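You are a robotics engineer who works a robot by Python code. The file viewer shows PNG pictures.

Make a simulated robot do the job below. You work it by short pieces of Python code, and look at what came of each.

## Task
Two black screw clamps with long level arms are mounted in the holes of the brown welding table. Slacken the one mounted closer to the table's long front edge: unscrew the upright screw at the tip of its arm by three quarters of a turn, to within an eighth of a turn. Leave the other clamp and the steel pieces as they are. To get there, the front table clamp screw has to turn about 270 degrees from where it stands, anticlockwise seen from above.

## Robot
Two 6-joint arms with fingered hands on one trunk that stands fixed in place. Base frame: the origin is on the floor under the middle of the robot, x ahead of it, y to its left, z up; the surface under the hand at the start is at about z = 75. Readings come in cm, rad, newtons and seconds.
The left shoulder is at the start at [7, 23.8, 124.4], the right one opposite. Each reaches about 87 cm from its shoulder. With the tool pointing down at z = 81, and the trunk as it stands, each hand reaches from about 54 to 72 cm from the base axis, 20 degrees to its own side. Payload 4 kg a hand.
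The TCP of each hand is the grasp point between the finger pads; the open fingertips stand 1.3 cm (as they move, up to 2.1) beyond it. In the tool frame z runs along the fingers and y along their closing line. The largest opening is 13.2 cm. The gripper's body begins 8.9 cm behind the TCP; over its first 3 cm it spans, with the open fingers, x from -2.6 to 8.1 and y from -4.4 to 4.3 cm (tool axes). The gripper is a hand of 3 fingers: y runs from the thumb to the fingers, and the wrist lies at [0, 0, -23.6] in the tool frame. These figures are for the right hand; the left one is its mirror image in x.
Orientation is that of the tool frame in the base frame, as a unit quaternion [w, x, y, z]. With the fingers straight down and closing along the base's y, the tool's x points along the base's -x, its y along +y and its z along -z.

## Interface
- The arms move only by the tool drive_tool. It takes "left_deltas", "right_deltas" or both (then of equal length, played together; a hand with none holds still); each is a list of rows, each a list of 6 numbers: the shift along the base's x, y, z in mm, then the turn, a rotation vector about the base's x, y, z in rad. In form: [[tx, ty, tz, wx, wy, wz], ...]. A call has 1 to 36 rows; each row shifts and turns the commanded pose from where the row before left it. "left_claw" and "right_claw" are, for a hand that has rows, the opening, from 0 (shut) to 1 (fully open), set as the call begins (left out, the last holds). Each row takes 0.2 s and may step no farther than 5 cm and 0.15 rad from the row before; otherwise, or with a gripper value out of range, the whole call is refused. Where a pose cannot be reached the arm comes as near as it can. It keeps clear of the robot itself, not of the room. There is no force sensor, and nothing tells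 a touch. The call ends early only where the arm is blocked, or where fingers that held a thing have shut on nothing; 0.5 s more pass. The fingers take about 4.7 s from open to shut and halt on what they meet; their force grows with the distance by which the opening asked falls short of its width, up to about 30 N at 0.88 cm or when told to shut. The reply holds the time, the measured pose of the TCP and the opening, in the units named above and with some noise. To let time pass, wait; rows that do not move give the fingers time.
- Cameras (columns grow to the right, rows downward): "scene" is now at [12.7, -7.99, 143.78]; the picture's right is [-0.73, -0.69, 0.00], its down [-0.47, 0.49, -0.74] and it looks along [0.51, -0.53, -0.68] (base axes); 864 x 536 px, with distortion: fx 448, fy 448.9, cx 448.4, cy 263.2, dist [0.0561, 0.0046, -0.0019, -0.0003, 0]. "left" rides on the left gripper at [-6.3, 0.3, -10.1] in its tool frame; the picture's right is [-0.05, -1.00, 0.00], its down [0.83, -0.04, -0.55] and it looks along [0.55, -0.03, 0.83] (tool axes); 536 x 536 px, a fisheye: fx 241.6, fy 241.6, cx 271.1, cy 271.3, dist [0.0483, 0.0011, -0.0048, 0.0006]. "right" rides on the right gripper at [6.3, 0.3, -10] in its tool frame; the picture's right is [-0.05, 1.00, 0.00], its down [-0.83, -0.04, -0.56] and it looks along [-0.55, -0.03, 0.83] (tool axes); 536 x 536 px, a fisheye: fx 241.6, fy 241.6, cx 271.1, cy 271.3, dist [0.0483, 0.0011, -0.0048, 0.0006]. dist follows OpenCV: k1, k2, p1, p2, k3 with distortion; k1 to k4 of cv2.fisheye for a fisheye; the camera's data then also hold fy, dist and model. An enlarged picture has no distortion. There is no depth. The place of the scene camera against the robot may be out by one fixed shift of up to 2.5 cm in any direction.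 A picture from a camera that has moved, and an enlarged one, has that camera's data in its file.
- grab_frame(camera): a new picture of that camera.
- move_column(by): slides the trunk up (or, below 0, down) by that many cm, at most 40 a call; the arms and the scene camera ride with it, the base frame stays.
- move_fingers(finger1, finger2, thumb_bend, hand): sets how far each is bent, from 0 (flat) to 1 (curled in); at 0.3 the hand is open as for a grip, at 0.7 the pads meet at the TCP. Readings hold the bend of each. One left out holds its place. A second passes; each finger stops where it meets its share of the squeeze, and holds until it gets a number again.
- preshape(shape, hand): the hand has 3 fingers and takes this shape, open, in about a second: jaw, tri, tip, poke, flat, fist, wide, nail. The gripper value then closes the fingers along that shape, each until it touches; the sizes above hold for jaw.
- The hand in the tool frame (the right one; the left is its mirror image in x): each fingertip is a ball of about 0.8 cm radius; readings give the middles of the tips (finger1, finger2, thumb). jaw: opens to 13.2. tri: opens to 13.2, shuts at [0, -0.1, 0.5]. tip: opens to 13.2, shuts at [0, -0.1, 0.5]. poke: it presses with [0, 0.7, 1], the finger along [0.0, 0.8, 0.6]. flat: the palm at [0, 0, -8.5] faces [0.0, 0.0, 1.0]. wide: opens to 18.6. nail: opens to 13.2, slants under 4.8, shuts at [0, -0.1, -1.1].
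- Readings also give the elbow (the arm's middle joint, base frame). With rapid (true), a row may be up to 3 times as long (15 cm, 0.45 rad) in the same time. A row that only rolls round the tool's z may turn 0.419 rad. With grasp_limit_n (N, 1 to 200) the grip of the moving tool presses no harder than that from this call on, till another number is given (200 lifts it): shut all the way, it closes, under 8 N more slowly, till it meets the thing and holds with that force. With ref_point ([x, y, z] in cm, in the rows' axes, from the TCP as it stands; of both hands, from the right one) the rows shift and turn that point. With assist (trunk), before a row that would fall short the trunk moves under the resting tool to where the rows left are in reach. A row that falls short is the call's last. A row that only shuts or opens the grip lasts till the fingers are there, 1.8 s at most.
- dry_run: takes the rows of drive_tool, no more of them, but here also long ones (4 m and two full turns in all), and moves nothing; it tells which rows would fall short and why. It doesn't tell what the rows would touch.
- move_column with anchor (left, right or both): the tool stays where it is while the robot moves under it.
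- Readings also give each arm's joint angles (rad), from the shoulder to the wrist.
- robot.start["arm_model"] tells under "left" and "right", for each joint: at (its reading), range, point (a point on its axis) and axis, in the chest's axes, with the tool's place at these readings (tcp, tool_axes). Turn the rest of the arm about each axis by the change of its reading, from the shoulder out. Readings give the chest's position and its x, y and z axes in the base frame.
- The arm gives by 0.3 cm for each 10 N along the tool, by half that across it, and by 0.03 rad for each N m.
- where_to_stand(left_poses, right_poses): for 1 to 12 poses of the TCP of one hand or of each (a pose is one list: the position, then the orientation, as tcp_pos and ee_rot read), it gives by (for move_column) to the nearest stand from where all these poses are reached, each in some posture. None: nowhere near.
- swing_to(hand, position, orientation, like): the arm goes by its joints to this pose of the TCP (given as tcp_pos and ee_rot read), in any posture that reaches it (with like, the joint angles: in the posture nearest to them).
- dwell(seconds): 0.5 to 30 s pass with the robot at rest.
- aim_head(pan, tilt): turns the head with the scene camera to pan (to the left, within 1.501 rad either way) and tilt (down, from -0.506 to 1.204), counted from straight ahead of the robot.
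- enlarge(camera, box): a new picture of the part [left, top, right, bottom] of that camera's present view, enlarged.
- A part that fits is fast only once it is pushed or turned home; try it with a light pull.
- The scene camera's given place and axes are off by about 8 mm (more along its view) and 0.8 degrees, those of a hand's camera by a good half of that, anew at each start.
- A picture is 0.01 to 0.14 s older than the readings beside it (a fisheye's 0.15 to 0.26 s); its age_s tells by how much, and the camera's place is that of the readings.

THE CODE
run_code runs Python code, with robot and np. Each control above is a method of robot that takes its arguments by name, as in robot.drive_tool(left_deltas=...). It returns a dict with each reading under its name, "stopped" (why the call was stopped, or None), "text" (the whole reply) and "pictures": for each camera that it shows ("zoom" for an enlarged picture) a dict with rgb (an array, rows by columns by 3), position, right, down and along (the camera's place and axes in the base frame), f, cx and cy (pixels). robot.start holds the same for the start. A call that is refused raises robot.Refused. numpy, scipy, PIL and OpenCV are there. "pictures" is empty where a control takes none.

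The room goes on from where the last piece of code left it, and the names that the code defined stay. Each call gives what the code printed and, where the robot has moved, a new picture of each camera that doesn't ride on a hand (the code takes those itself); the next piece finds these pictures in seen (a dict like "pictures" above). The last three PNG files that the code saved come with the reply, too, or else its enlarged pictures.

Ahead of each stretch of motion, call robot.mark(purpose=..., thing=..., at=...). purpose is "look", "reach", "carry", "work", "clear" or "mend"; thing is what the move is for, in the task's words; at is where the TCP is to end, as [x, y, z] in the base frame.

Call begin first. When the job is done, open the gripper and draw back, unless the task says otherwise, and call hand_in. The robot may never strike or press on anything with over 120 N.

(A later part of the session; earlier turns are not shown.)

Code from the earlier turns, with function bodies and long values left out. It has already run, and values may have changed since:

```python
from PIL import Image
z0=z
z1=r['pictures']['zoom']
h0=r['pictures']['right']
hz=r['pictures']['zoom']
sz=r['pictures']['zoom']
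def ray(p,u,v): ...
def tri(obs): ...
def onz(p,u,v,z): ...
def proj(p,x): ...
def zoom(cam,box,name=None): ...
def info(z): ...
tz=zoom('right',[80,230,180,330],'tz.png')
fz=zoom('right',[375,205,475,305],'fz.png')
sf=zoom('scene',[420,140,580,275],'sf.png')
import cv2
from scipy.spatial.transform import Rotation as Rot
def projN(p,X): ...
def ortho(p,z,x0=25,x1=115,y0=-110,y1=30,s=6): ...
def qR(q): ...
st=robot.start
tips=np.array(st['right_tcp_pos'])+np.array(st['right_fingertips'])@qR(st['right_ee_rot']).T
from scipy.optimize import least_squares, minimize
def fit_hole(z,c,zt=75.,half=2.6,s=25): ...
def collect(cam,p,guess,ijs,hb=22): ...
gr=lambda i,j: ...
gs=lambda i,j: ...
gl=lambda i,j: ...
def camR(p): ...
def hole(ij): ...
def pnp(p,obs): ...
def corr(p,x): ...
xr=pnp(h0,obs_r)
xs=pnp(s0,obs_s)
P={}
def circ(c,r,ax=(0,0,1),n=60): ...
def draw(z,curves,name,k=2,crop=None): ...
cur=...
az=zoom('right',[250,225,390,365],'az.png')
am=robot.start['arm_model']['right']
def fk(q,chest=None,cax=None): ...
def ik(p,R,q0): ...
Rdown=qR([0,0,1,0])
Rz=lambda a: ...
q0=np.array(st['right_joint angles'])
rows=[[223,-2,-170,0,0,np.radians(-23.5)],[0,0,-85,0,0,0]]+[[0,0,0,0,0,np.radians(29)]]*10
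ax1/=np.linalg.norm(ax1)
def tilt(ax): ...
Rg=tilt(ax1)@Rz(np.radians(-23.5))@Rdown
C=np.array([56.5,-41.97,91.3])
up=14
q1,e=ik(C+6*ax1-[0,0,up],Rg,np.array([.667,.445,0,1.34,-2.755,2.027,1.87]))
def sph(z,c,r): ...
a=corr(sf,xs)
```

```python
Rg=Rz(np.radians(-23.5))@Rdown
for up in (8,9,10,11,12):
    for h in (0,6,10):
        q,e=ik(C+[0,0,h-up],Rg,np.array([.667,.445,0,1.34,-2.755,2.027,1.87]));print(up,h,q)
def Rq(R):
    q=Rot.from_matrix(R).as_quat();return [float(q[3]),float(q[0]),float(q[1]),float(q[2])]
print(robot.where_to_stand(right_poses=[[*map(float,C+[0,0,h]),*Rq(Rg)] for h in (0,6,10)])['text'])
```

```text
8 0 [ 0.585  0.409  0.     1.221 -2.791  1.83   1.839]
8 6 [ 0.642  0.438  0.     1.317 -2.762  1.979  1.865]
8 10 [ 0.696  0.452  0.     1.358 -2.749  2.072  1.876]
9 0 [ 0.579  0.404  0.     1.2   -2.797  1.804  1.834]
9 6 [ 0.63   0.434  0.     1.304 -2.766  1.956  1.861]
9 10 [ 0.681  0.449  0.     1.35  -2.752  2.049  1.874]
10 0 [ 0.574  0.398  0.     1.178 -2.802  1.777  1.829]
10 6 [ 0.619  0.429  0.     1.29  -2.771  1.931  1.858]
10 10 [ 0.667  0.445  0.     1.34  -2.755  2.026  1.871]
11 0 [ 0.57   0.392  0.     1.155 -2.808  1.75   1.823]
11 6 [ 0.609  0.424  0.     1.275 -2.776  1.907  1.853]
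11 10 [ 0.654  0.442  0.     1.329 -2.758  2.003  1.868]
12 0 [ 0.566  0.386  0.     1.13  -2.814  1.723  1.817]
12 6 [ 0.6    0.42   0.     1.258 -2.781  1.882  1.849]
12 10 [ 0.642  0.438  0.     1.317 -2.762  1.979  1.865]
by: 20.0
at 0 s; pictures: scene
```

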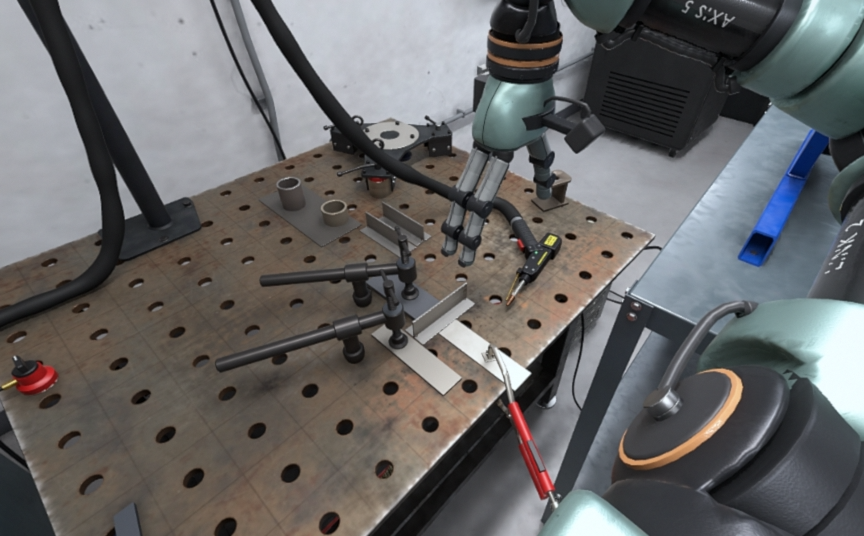

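```python
robot.mark(purpose='reach',thing='front table clamp screw',at=[56.5,-42.0,91.3])
r=robot.move_column(by=12);print(r['stopped'],r['chest position'])
r=robot.swing_to(hand='right',position=[56.5,-41.97,98.3],orientation=Rq(Rg),like=[0.61,0.425,0,1.275,-2.776,1.906,1.853])
print(r['text'])
r1=r
h1=robot.grab_frame(camera='right')['pictures']['right'];Image.fromarray(h1['rgb']).save('h1.png');info(h1)
```

```text
None [0.29, -0.02, 136.38]
t: 6.1
left_tcp_pos: [31.46, 32.65, 128.79]
left_ee_rot: [0.0, 0.0, 1.0, 0.0]
left_finger_gap: 13.2
left_shape: jaw
left_bend: [0.3, 0.3, 0.3]
left_fingertips: [[-1.08, 7.45, 0.56], [1.16, 7.4, 0.42], [-0.04, -7.5, 0.38]]
left_joint angles: [0.29, 2.344, 0.0, 2.335, -0.789, 1.311, -1.033]
left_elbow: [3.63, 46.99, 158.52]
right_tcp_pos: [56.52, -41.97, 98.31]
right_ee_rot: [0.0, 0.204, 0.979, -0.002]
right_finger_gap: 13.2
right_shape: jaw
right_bend: [0.3, 0.3, 0.3]
right_fingertips: [[1.25, 7.44, 0.45], [-1.18, 7.42, 0.57], [0.01, -7.48, 0.4]]
right_joint angles: [0.604, 0.429, 0.0, 1.292, -2.77, 1.915, 1.857]
right_elbow: [25.92, -37.0, 113.99]
trunk travel left (down, up): [-80.9, 13.1]
chest position: [0.27, 0.03, 136.15]
chest axes: [[1.0, 0.0, -0.0021], [0.0, 1.0, -0.0001], [0.0021, 0.0001, 1.0]]
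head pan, tilt: [-0.812, 0.742]
{'position': array([ 50.82, -39.5 , 108.39]), 'right': array([ 0.447,  0.895, -0.002]), 'down': array([ 0.744, -0.37 ,  0.557]), 'along': array([ 0.497, -0.251, -0.83 ]), 'f': 241.6, 'cx': 271.1, 'cy': 271.3, 'fy': 241.6, 'dist': array([ 0.048,  0.001, -0.005,  0.001]), 'model': 'fisheye', 'age_s': 0.188} (536, 536, 3)
at 6 s; pictures: scene, h1.png
```

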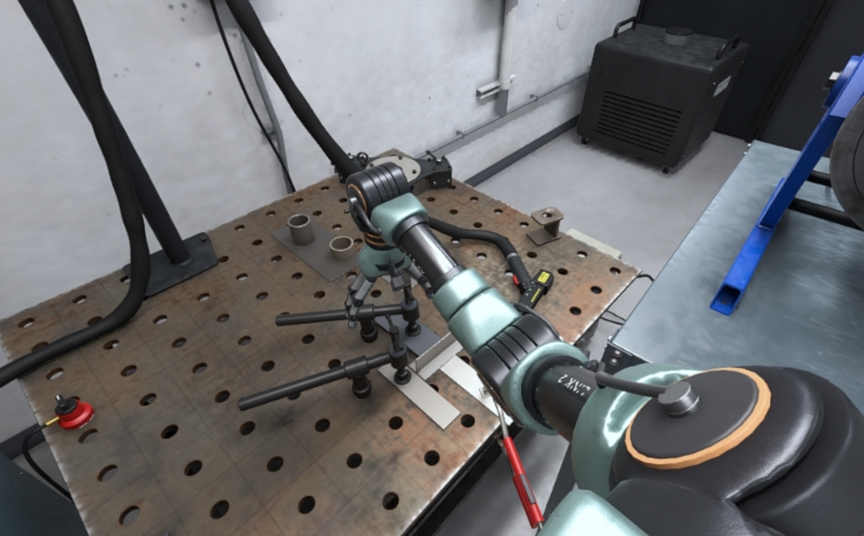

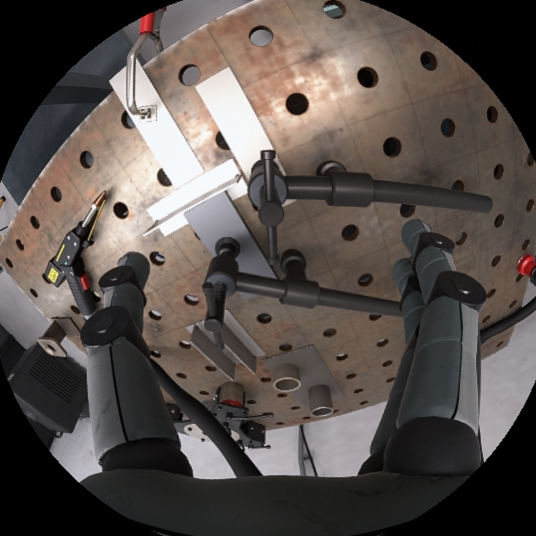

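```python
# hand-eye correction carried in the camera's own frame
Rc0=camR(h0);dpc=Rc0.T@xr[:3];drc=Rc0.T@xr[3:]
def hc(p):
    R=camR(p);return corr(p,np.r_[R@dpc,R@drc])
g1=lambda i,j:(39.8+10*i,4.7-10*j)
obs1,v=collect('right',h1,g1,[(0,4),(0,5),(0,7),(1,2),(1,3),(1,4),(1,7),(2,1),(2,2),(2,3),(2,7),(3,3),(4,2),(4,4),(3,7),(0,8),(0,9)],hb=30);Image.fromarray(v).save('vr.png')
x1=pnp(h1,obs1);print('predicted',camR(h1)@dpc,np.degrees(camR(h1)@drc))
hz1=zoom('right',[205,140,335,270])
def model(c,ang,top=0.8):
    u=np.array([np.cos(ang),np.sin(ang),0]);c=np.array(c)
    return [circ(c+[0,0,top],0.8),circ(c+4.15*u,.53,u),circ(c-4.15*u,.53,u),np.array([c-4.15*u,c+4.15*u])]
draw(corr(hz1,x1),model([56.52,-41.96,91.05],np.radians(-23.5)),'a.png')
rows=[[0,0,-70,0,0,0]]+[[0,0,0,0,0,np.radians(27)]]*10+[[0,0,0,0,0,np.radians(1)]]*8
print(robot.dry_run(right_deltas=rows)['text'])
```

```text
shift [ 0.334  0.159 -0.526] rot deg [ 0.361 -0.091  0.039] rms mrad 2.0073051340581367
predicted [ 0.332  0.066 -0.301] [ 0.333 -0.18  -0.092]
every row is in reach
right fingertips at the last pose, as now bent (base frame): [[64.0, -42.8, 90.8], [63.3, -45.1, 90.8], [49.3, -40.0, 90.9]]
at 6 s; pictures: scene, vr.png, a.png
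```

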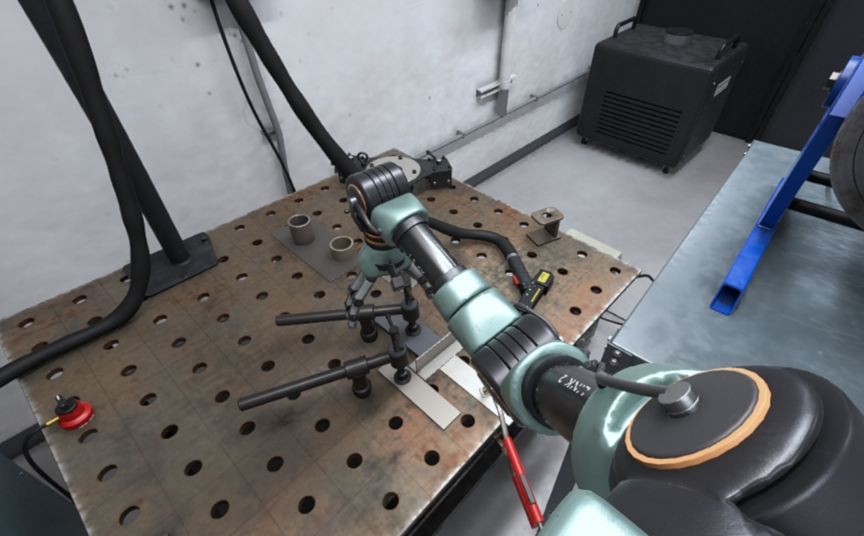

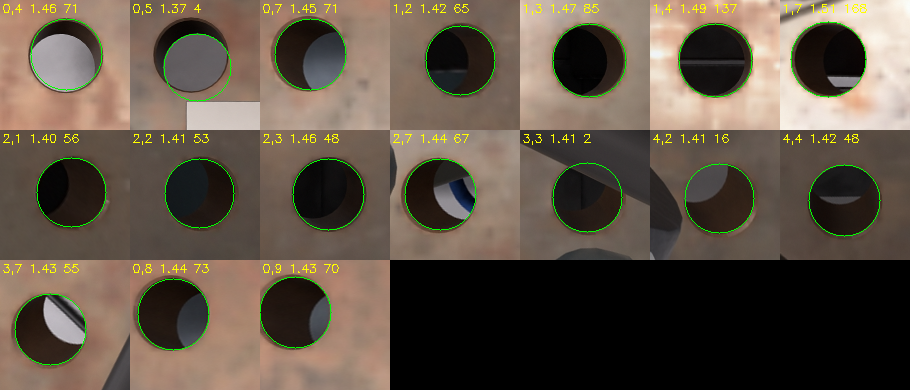

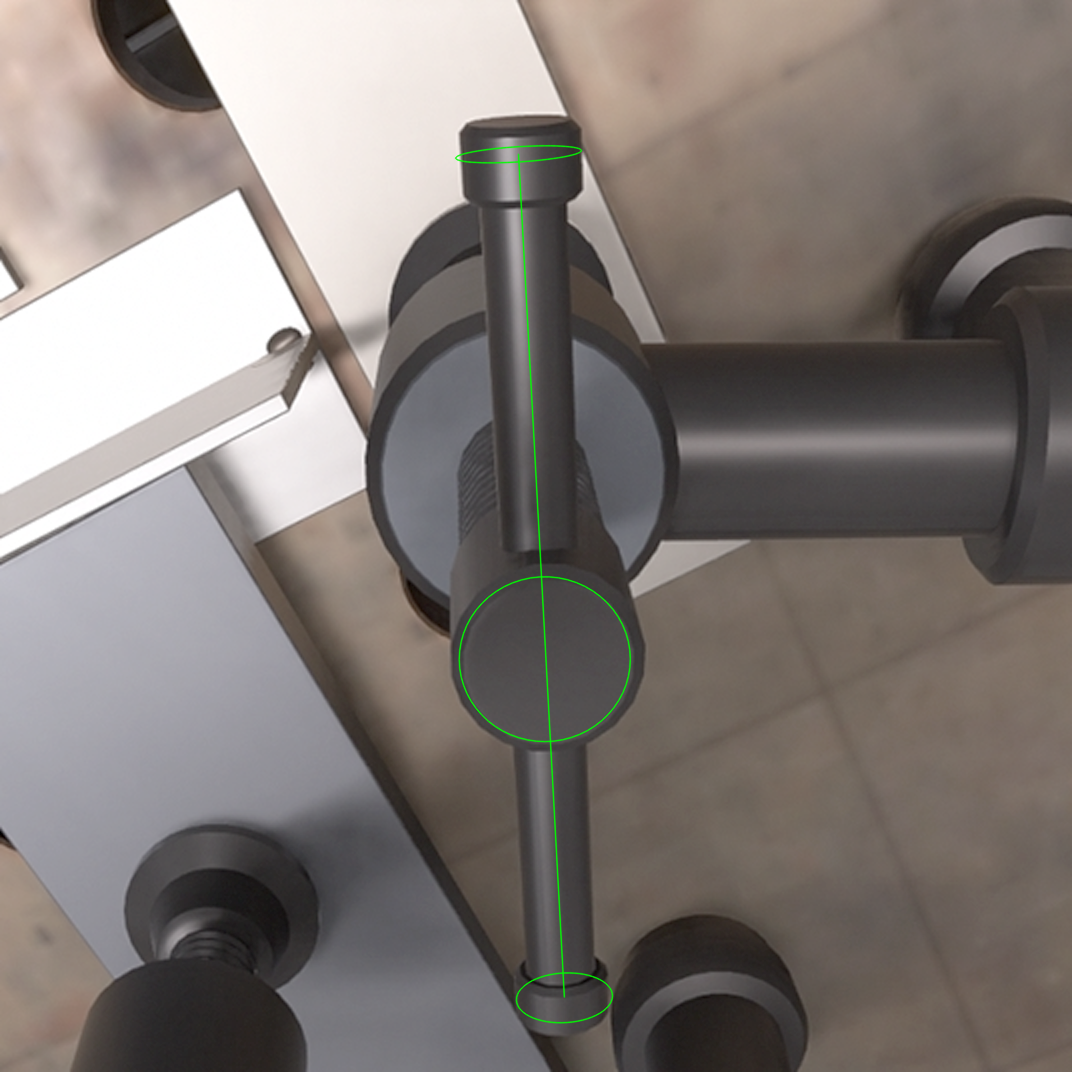

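```python
def ease(n):
    s=np.linspace(0,1,n+1);s=3*s**2-2*s**3;return np.diff(s)
robot.mark(purpose='reach',thing='front table clamp screw',at=[56.5,-42.0,91.4])
rows=[[0.0,float(-0.4*w),float(-69*w),0,0,0] for w in ease(12)]
r=robot.drive_tool(right_deltas=rows,right_claw=0.3)
def show(r): print({k:r[k] for k in ['stopped','t','right_tcp_pos','right_ee_rot','right_finger_gap','right_bend','right_fingertips','right_joint angles','chest position']})
show(r)
h2=robot.grab_frame(camera='right')['pictures']['right'];Image.fromarray(h2['rgb']).save('h2.png')
hz2=zoom('right',[170,150,380,360])
def tipsW(r): return np.array(r['right_tcp_pos'])+np.array(r['right_fingertips'])@qR(r['right_ee_rot']).T
a=hc(hz2);draw(a,model([56.52,-42.03,91.25],np.radians(-23.5))+[sph(a,t,.8) for t in tipsW(r)],'a.png')
sz2=zoom('scene',[335,275,465,385],'b.png')
```

```text
{'stopped': None, 't': 8.9, 'right_tcp_pos': [56.56, -41.96, 91.4], 'right_ee_rot': [0.0, 0.204, 0.979, -0.001], 'right_finger_gap': 3.86, 'right_bend': [0.58, 0.58, 0.58], 'right_fingertips': [[1.16, 2.76, 0.54], [-1.23, 2.82, 0.47], [0.06, -2.93, 0.38]], 'right_joint angles': [0.562, 0.391, 0.0, 1.145, -2.81, 1.731, 1.82], 'chest position': [0.26, 0.03, 136.15]}
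at 9 s; pictures: scene, h2.png, a.png, b.png
```

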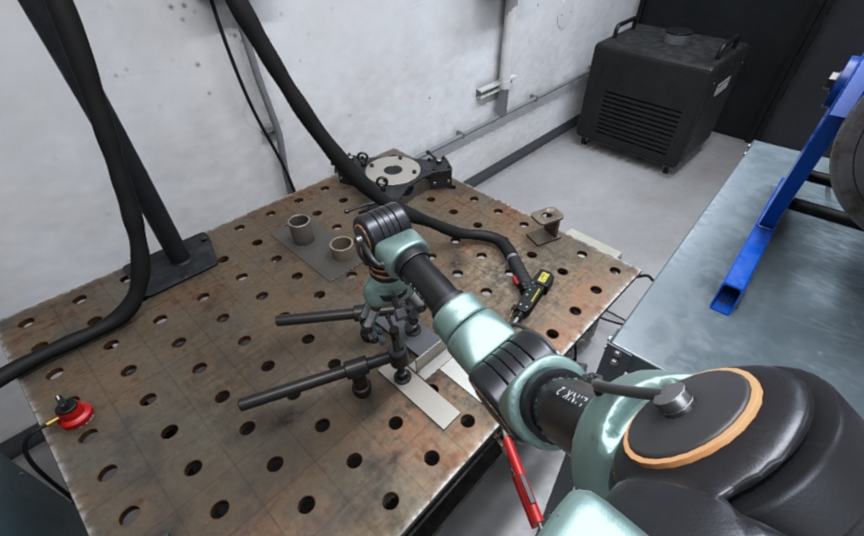

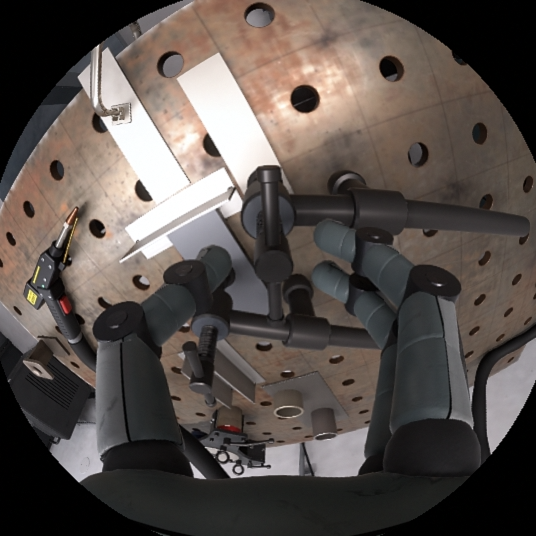

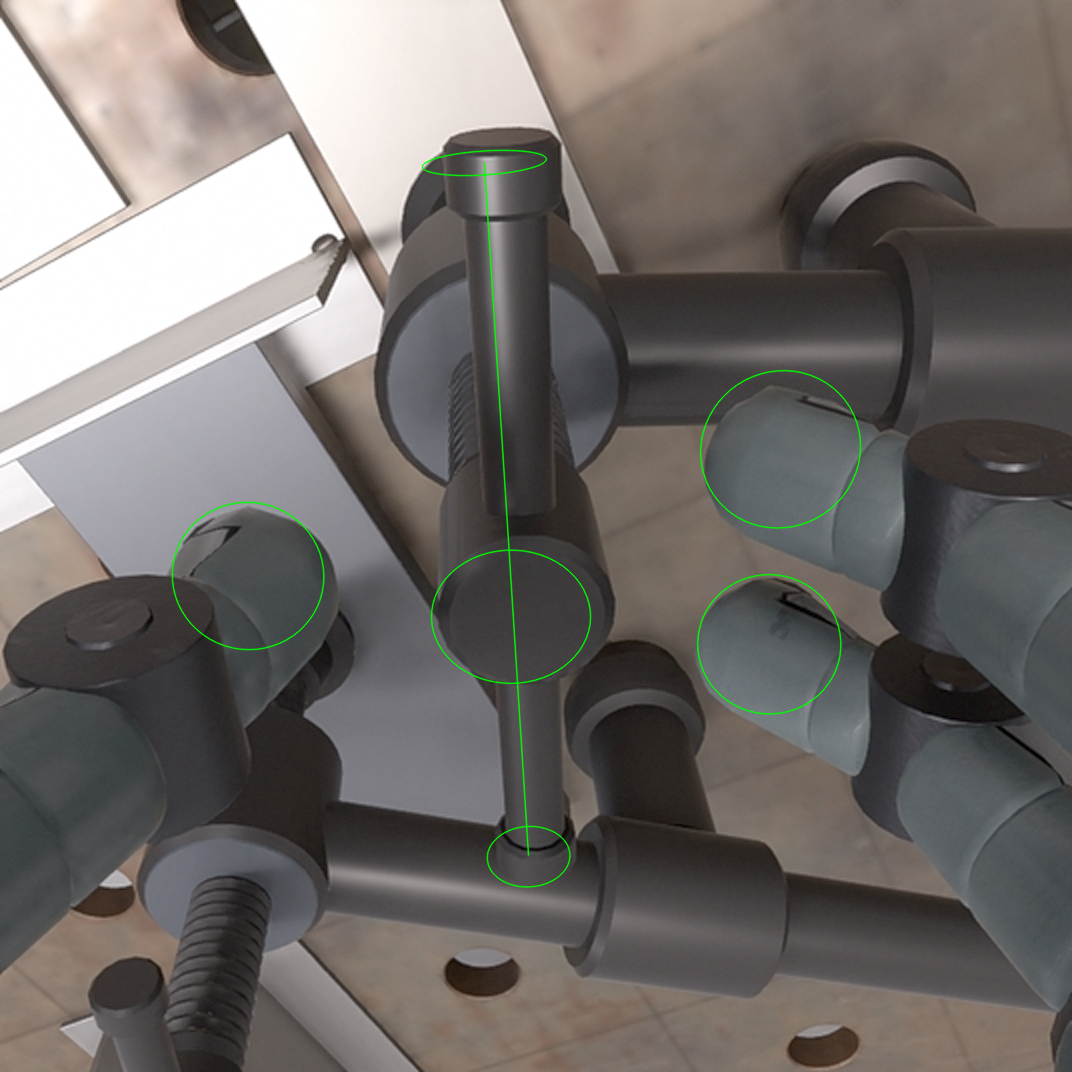

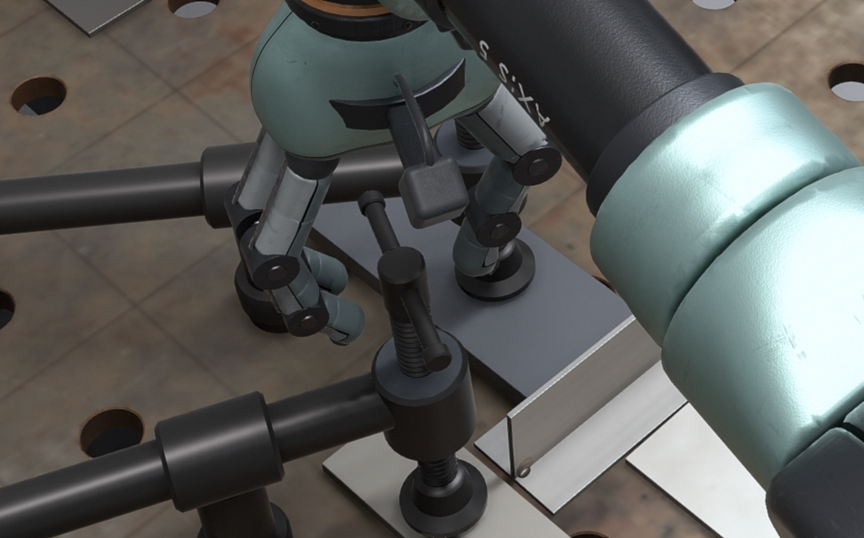

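```python
r=robot.drive_tool(right_deltas=[[0,0,0,0,0,0]],right_claw=0.0)
show(r)
h3=robot.grab_frame(camera='right')['pictures']['right']
hz3=zoom('right',[170,150,380,360])
a=hc(hz3);draw(a,model([56.55,-41.9,91.2],np.radians(-23.5))+[sph(a,t,.8) for t in tipsW(r)],'a.png')
sz3=zoom('scene',[335,285,465,375],'b.png')
```

```text
{'stopped': None, 't': 11.7, 'right_tcp_pos': [56.58, -42.16, 91.35], 'right_ee_rot': [0.0, 0.204, 0.979, -0.001], 'right_finger_gap': 0.7, 'right_bend': [0.69, 0.69, 0.67], 'right_fingertips': [[1.24, 0.98, 0.47], [-1.16, 1.03, 0.45], [-0.02, -1.25, 0.29]], 'right_joint angles': [0.56, 0.393, 0.0, 1.148, -2.81, 1.733, 1.82], 'chest position': [0.37, 0.01, 136.34]}
at 12 s; pictures: scene, a.png, b.png
```

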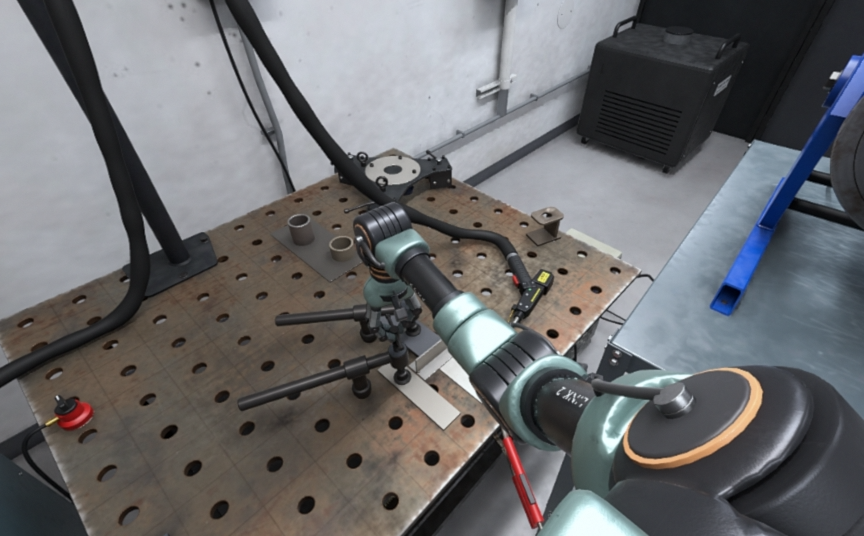

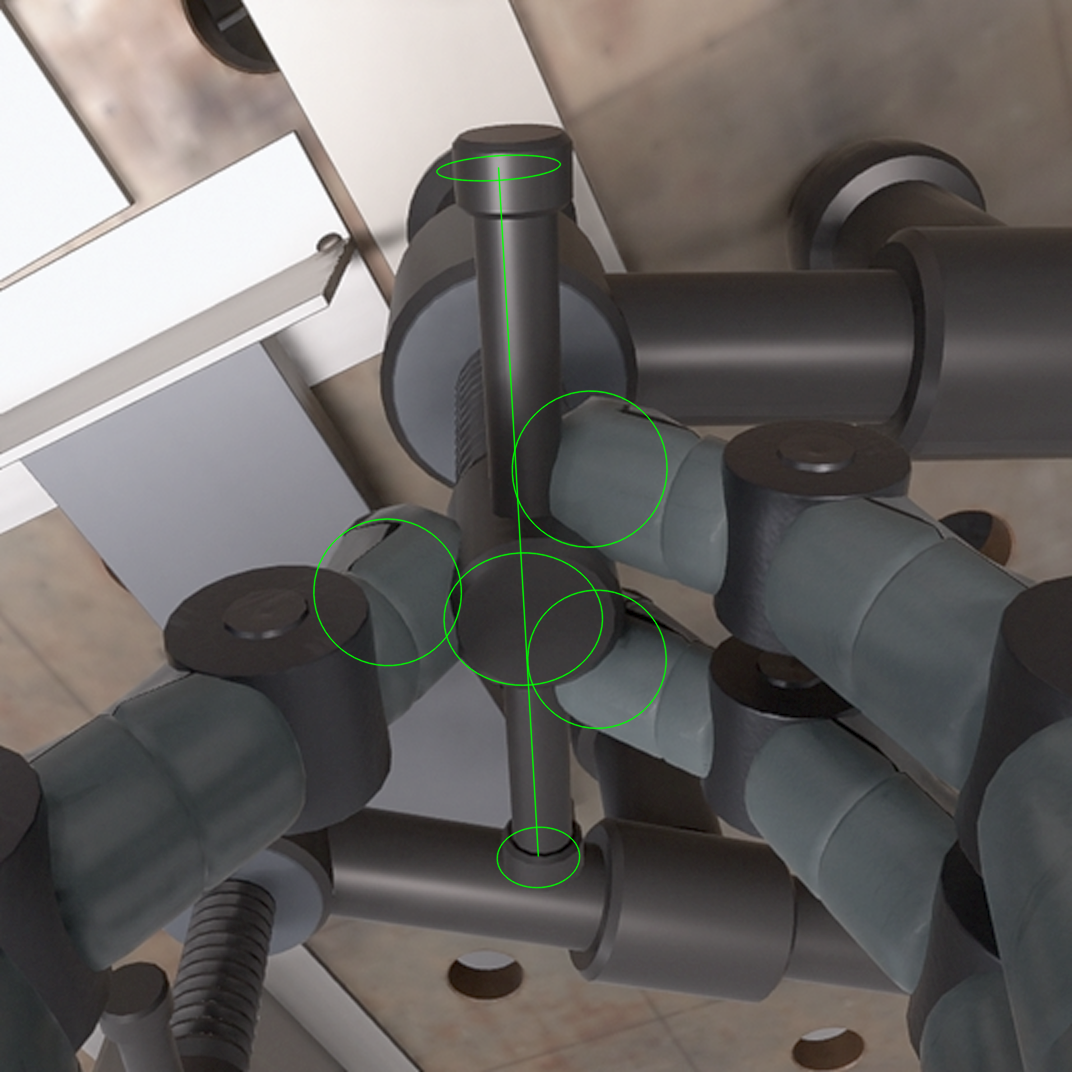

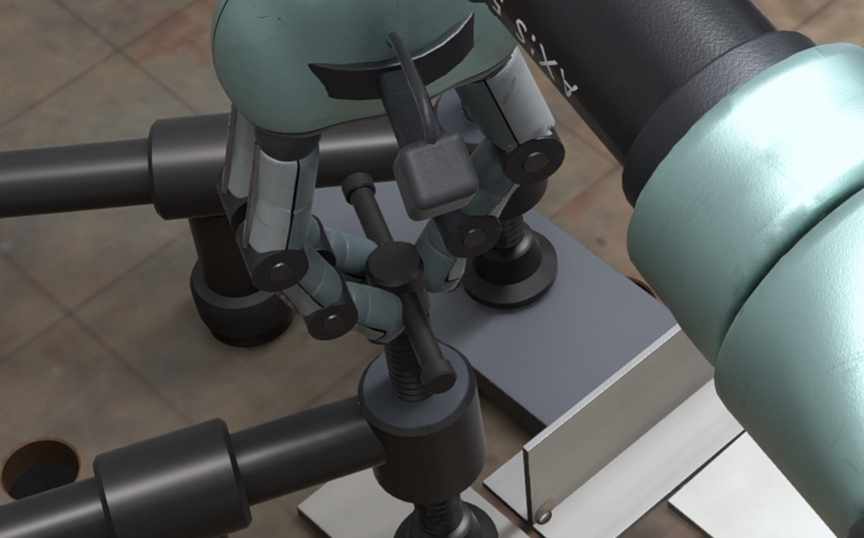

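```python
robot.mark(purpose='work',thing='front table clamp screw',at=[56.5,-42.0,91.5])
w=np.array([2,4,6,7,7.5,7.5,7.5,7.5,7,4.]);print(w.sum())
r=robot.drive_tool(right_deltas=[[0,0,float(a/360*2.0),0,0,float(np.radians(a))] for a in w])
show(r)
def yaw(r):
    R=qR(r['right_ee_rot'])@Rdown.T;return np.degrees(np.arctan2(R[1,0],R[0,0]))
print(yaw(r))
h4=robot.grab_frame(camera='right')['pictures']['right']
hz4=zoom('right',[170,150,380,360])
a=hc(hz4);draw(a,model([56.55,-41.9,91.2],np.radians(yaw(r)))+[sph(a,t,.8) for t in tipsW(r)],'a.png')
sz4=zoom('scene',[335,285,465,375],'b.png')
```

```text
60.0
{'stopped': None, 't': 14.1, 'right_tcp_pos': [56.54, -42.17, 91.32], 'right_ee_rot': [-0.003, -0.311, 0.95, 0.001], 'right_finger_gap': 0.73, 'right_bend': [0.68, 0.7, 0.67], 'right_fingertips': [[1.23, 1.03, 0.51], [-1.17, 0.83, 0.46], [-0.02, -1.25, 0.29]], 'right_joint angles': [0.56, 0.393, 0.0, 1.148, -2.81, 1.738, 0.78], 'chest position': [0.34, -0.18, 136.21]}
36.254173746351825
at 14 s; pictures: scene, a.png, b.png
```

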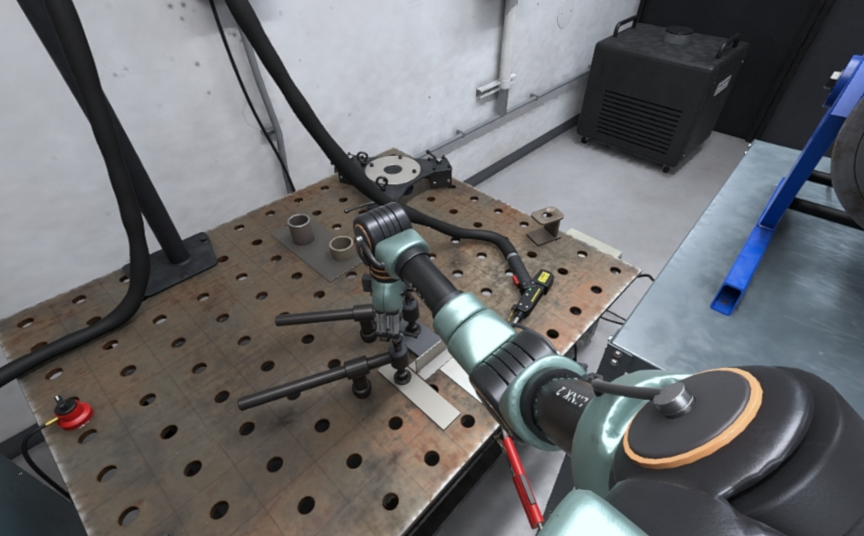

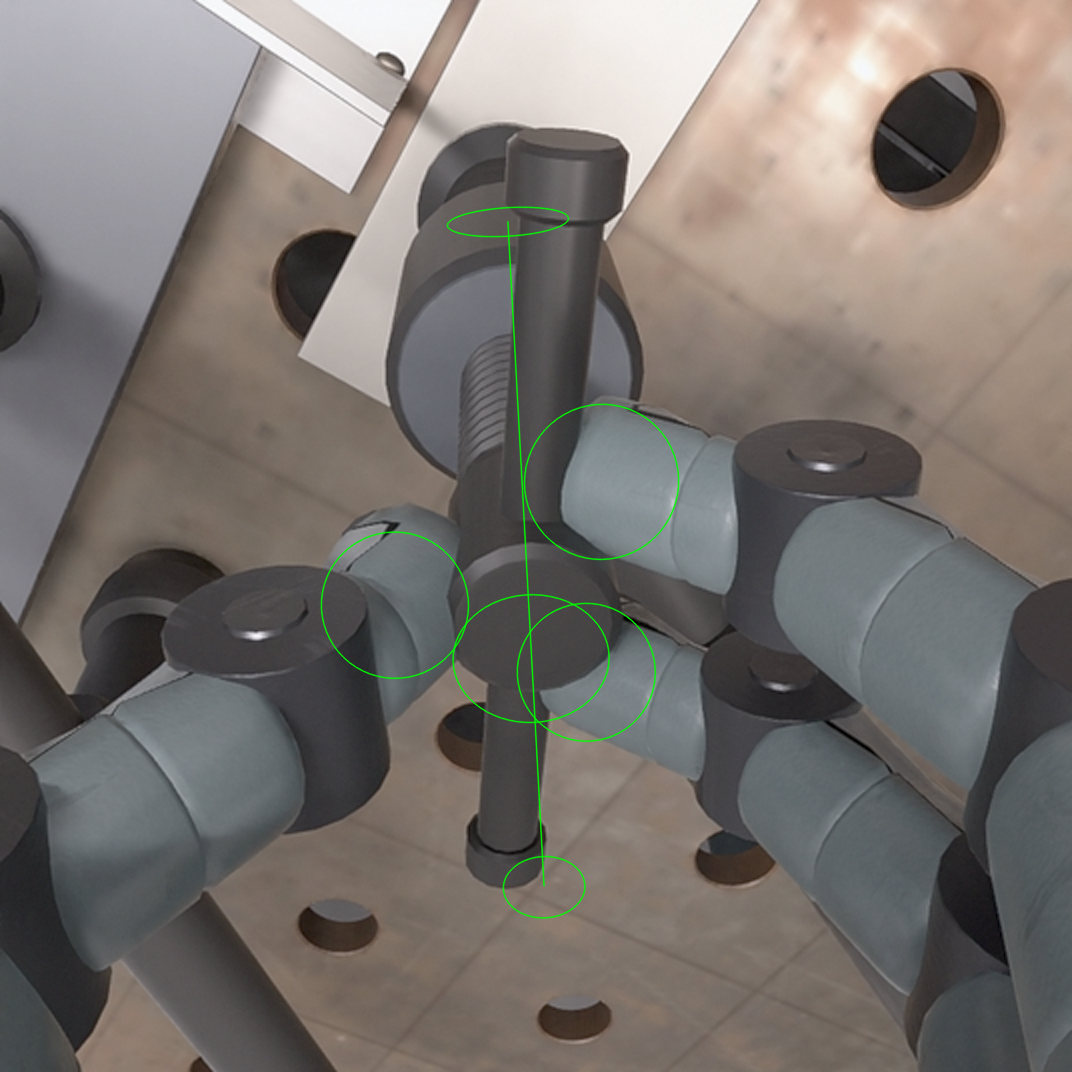

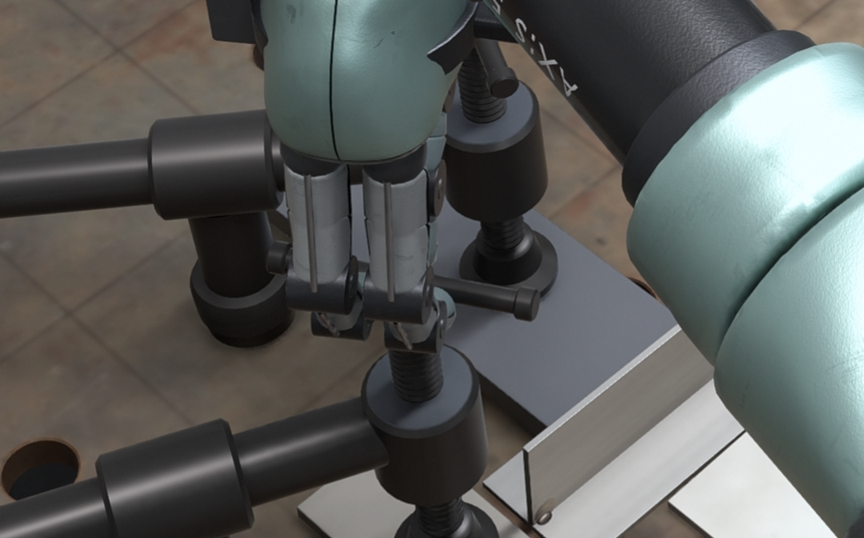

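```python
w=np.array([3,6]+[7.5]*26+[6,3.]);w*=214/w.sum();print(w.max(),len(w))
rows=[[0,0,float(a/360*2.5),0,0,float(np.radians(a))] for a in w]
d=robot.dry_run(right_deltas=rows)['text'];print(d)
if 'every row is in reach' in d:
    r=robot.drive_tool(right_deltas=rows)
    show(r);print(yaw(r))
    h5=robot.grab_frame(camera='right')['pictures']['right']
    hz5=zoom('right',[170,150,380,360])
    a=hc(hz5);draw(a,model([56.55,-41.95,91.35],np.radians(yaw(r)))+[sph(a,t,.8) for t in tipsW(r)],'a.png')
    sz5=zoom('scene',[335,285,465,395],'b.png')
```

```text
7.535211267605634 30
every row is in reach
right fingertips at the last pose, as now bent (base frame): [[57.9, -41.2, 91.1], [57.0, -43.4, 91.2], [55.4, -41.6, 91.3]]
{'stopped': None, 't': 20.3, 'right_tcp_pos': [56.39, -42.25, 91.42], 'right_ee_rot': [0.001, 0.817, 0.576, -0.002], 'right_finger_gap': 0.59, 'right_bend': [0.68, 0.7, 0.68], 'right_fingertips': [[1.22, 1.18, 0.51], [-1.2, 0.83, 0.44], [-0.03, -1.12, 0.43]], 'right_joint angles': [0.555, 0.396, 0.0, 1.157, -2.806, 1.74, -2.955], 'chest position': [0.17, -0.17, 136.33]}
-109.6308364297503
at 20 s; pictures: scene, a.png, b.png
```

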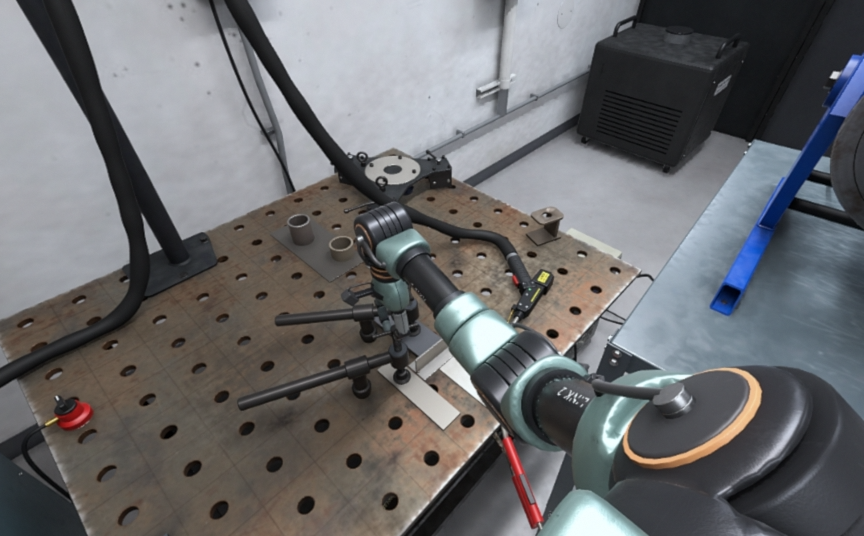

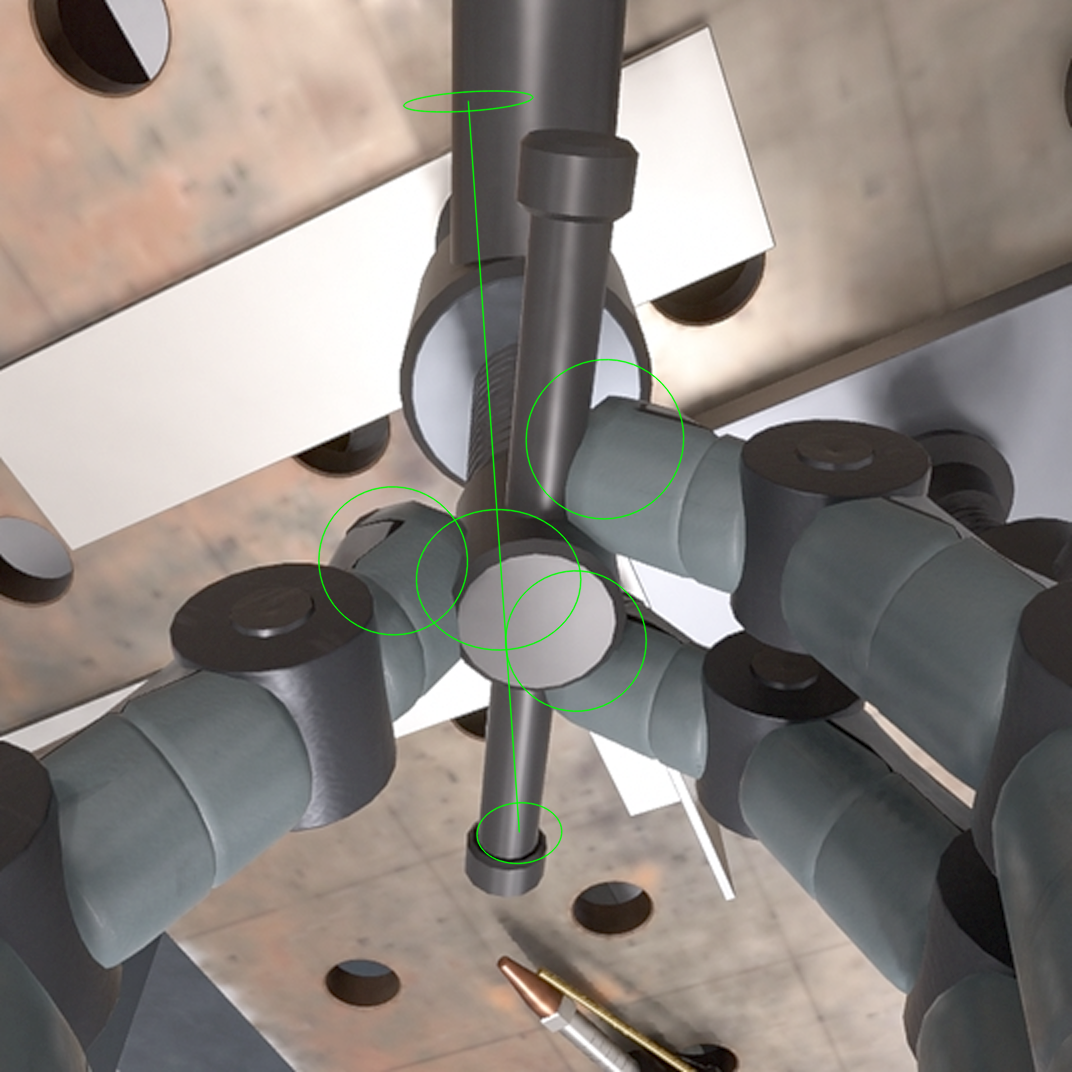

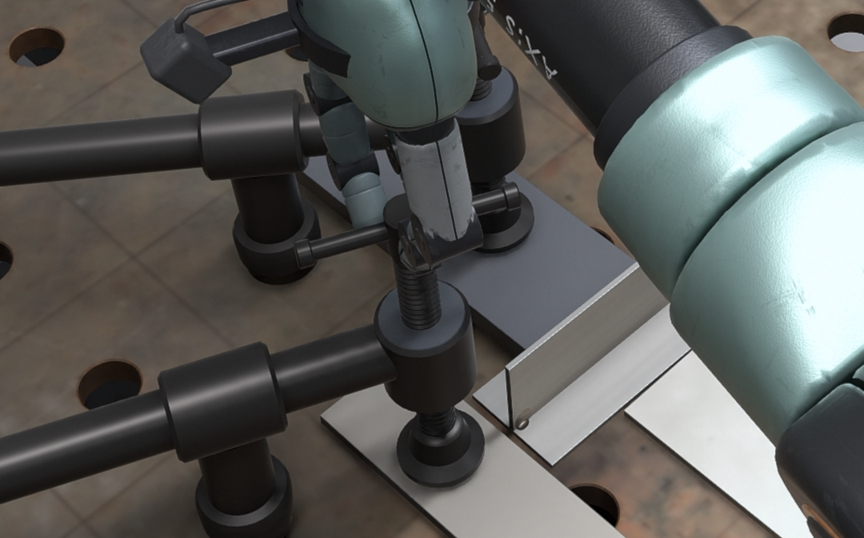

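```python
qn=np.array(r['right_joint angles']);Rn=Rz(np.radians(250.5))@Rdown;pn=np.array([56.5,-42.0,91.55])
for dv in ([0,0,10],[0,0,11],[-5,2,10],[-10,4,10],[-5,0,12],[0,0,14]):
    print(dv,ik(pn+dv-[0,0,12],Rn,qn)[0])
lean=np.array([-0.35,-0.94,0])*0.16
e=ease(12);s=np.cumsum(e);late=np.diff(np.r_[0,np.clip((s-0.25)/0.75,0,1)**1.5])
rows=[[0,0,0,0,0,0]]*4+[[0,0,float(150*a),*map(float,lean*b)] for a,b in zip(e,late)]
print(ik(pn+[0,0,15]-[0,0,12],Rot.from_rotvec(lean).as_matrix()@Rn,qn)[0])
print(robot.dry_run(right_deltas=rows)['text'])
```

```text
[0, 0, 10] [ 0.645  0.439  0.     1.32  -2.761  1.985 -2.917]
[0, 0, 11] [ 0.657  0.443  0.     1.331 -2.757  2.009 -2.914]
[-5, 2, 10] [ 0.469  0.493  0.     1.597 -2.642  2.063 -2.787]
[-10, 4, 10] [ 0.308  0.559  0.     1.833 -2.517  2.097 -2.641]
[-5, 0, 12] [ 0.502  0.553  0.     1.583 -2.585  2.083 -2.794]
[0, 0, 14] [ 0.7    0.453  0.     1.359 -2.749  2.077 -2.906]
[ 0.591  0.498  0.     1.562 -2.707  2.002 -2.836]
every row is in reach
right fingertips at the last pose, as now bent (base frame): [[58.1, -41.3, 106.4], [57.0, -43.4, 106.3], [55.4, -41.6, 106.1]]
at 20 s; pictures: scene
```

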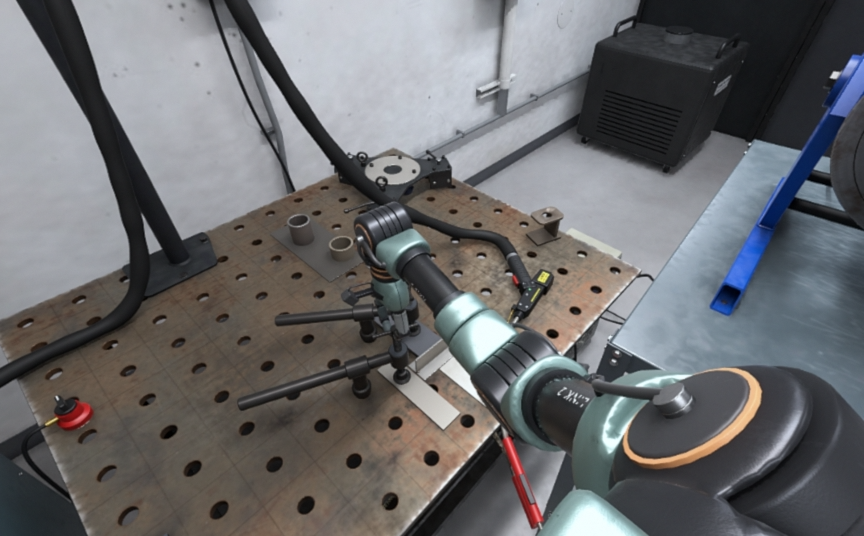

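```python
robot.mark(purpose='clear',thing='front table clamp screw',at=[56.5,-42.0,106.5])
lean=np.array([-0.35,-0.94,0])*0.2
rows=[[0,0,0,0,0,0]]*4+[[0,0,float(150*a),*map(float,lean*b)] for a,b in zip(e,late)]
r=robot.drive_tool(right_deltas=rows,right_claw=1.0)
show(r)
h6=robot.grab_frame(camera='right')['pictures']['right'];Image.fromarray(h6['rgb']).save('h6.png')
sz6=zoom('scene',[335,285,465,395],'b.png')
sz7=zoom('scene',[210,200,570,450],'c.png')
```

```text
{'stopped': None, 't': 25.9, 'right_tcp_pos': [56.51, -41.97, 106.7], 'right_ee_rot': [0.082, 0.813, 0.574, 0.057], 'right_finger_gap': 13.12, 'right_bend': [0.3, 0.3, 0.3], 'right_fingertips': [[1.28, 7.34, 0.46], [-1.15, 7.39, 0.59], [-0.02, -7.5, 0.4]], 'right_joint angles': [0.56, 0.515, 0.0, 1.62, -2.693, 1.983, -2.812], 'chest position': [0.25, -0.04, 136.19]}
at 26 s; pictures: scene, h6.png, b.png, c.png
```

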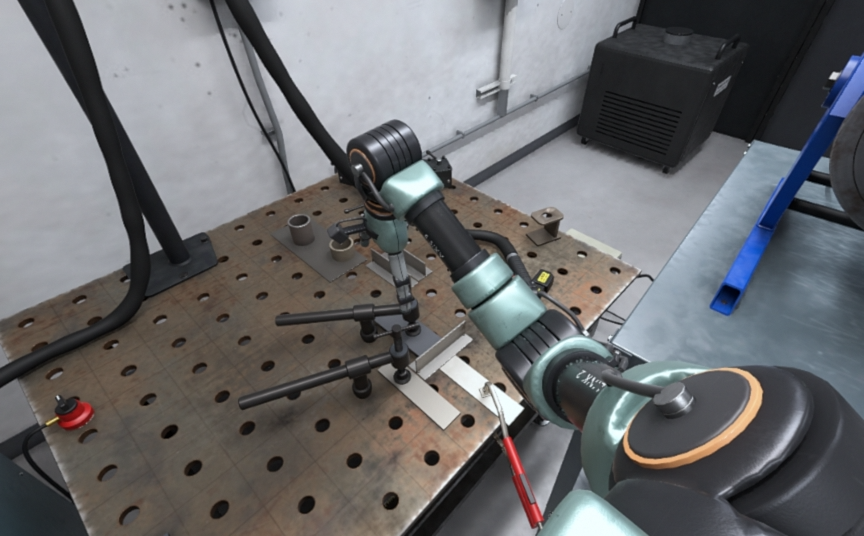

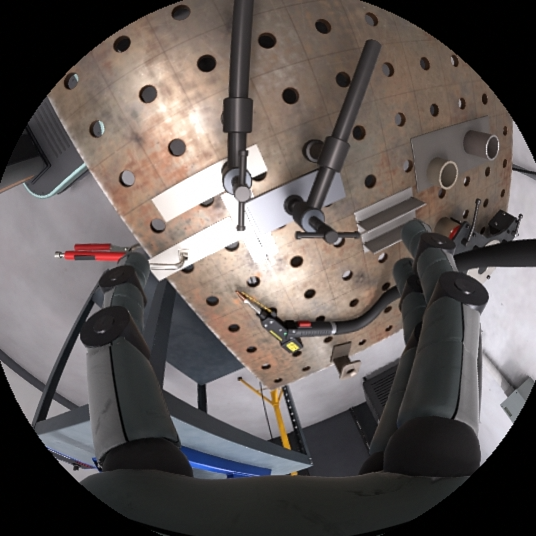

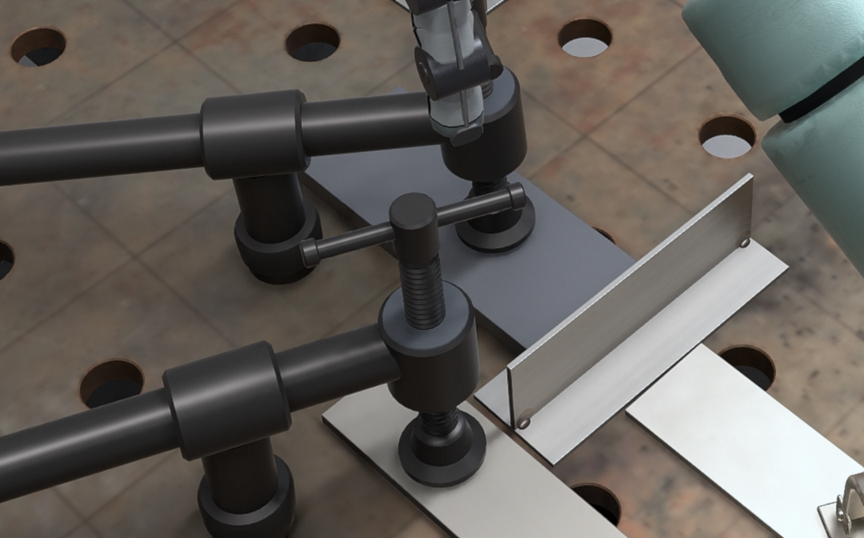

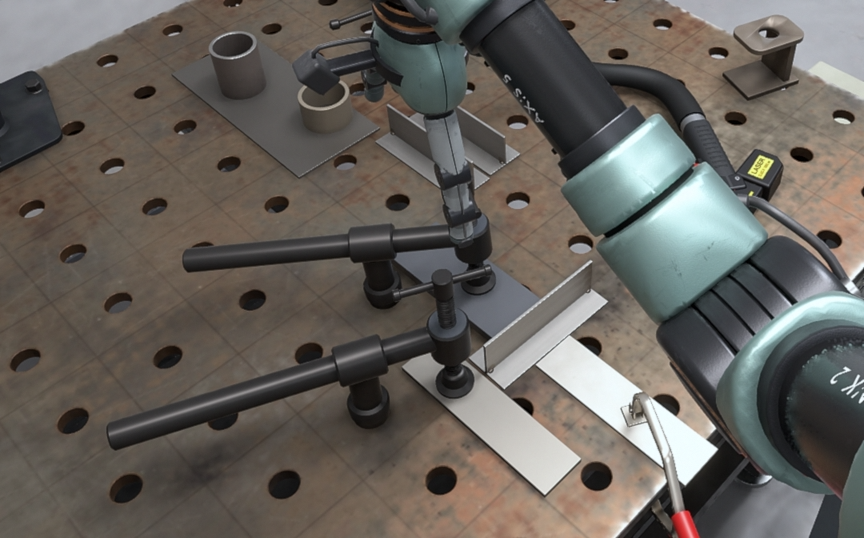

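```python
a=corr(sz6,xs)
A=onz(a,308,253,91.1);B=onz(a,517,196,91.4);d=B-A
ang=np.degrees(np.arctan2(d[1],d[0]))%360;print(A,B,ang,'turned',ang+23.5)
hz6=zoom('right',[215,125,375,285]);a=hc(hz6)
draw(a,model([56.52,-41.96,91.25],np.radians(ang))+model((P['near2']+P['far2'])/2,np.radians(-27.2)),'a.png')
```

```text
[ 58.207 -38.639  91.1  ] [ 54.288 -45.894  91.4  ] 241.61962477973304 turned 265.11962477973304
at 26 s; pictures: a.png
```

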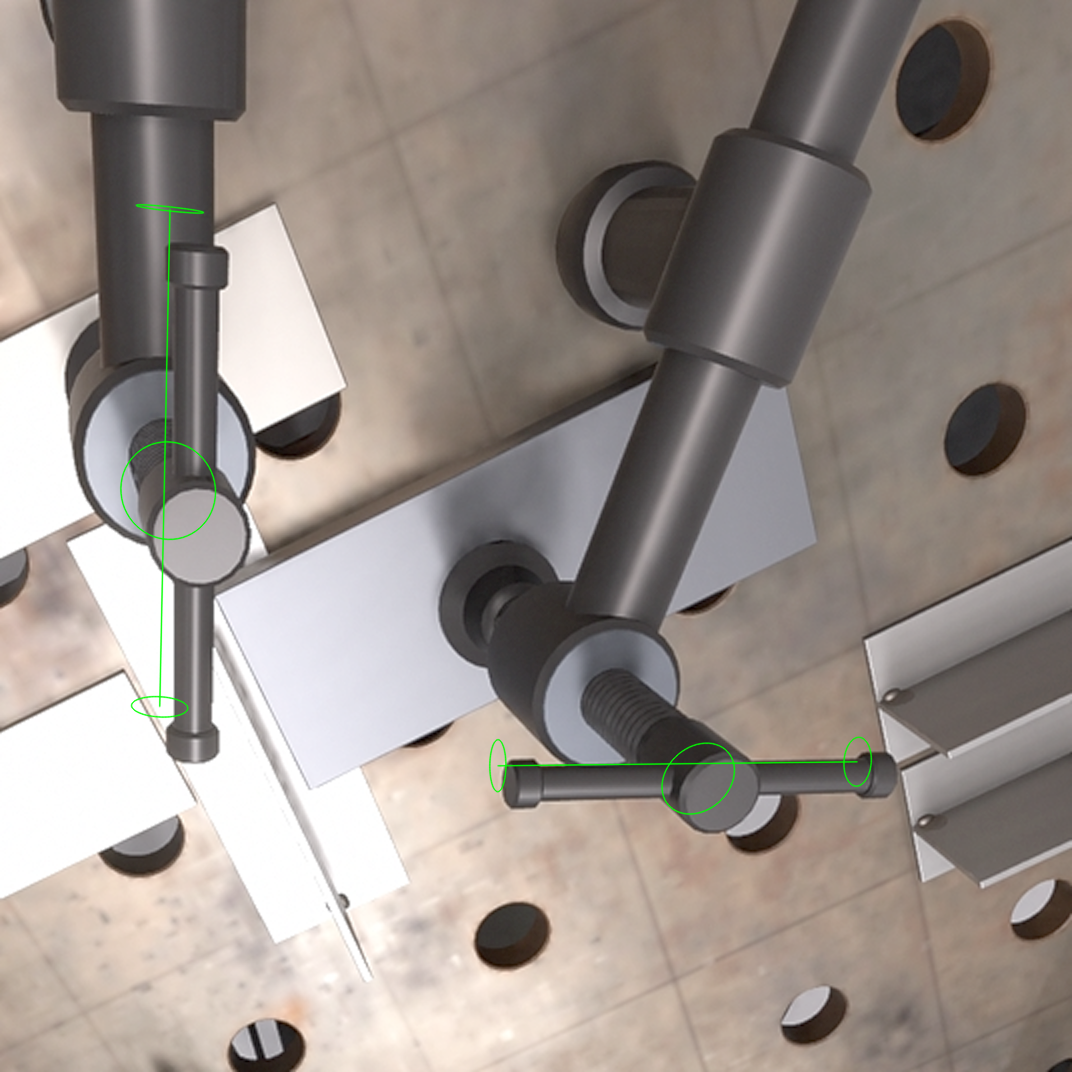

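Request:
hand_in()

```text
Handed in.
```

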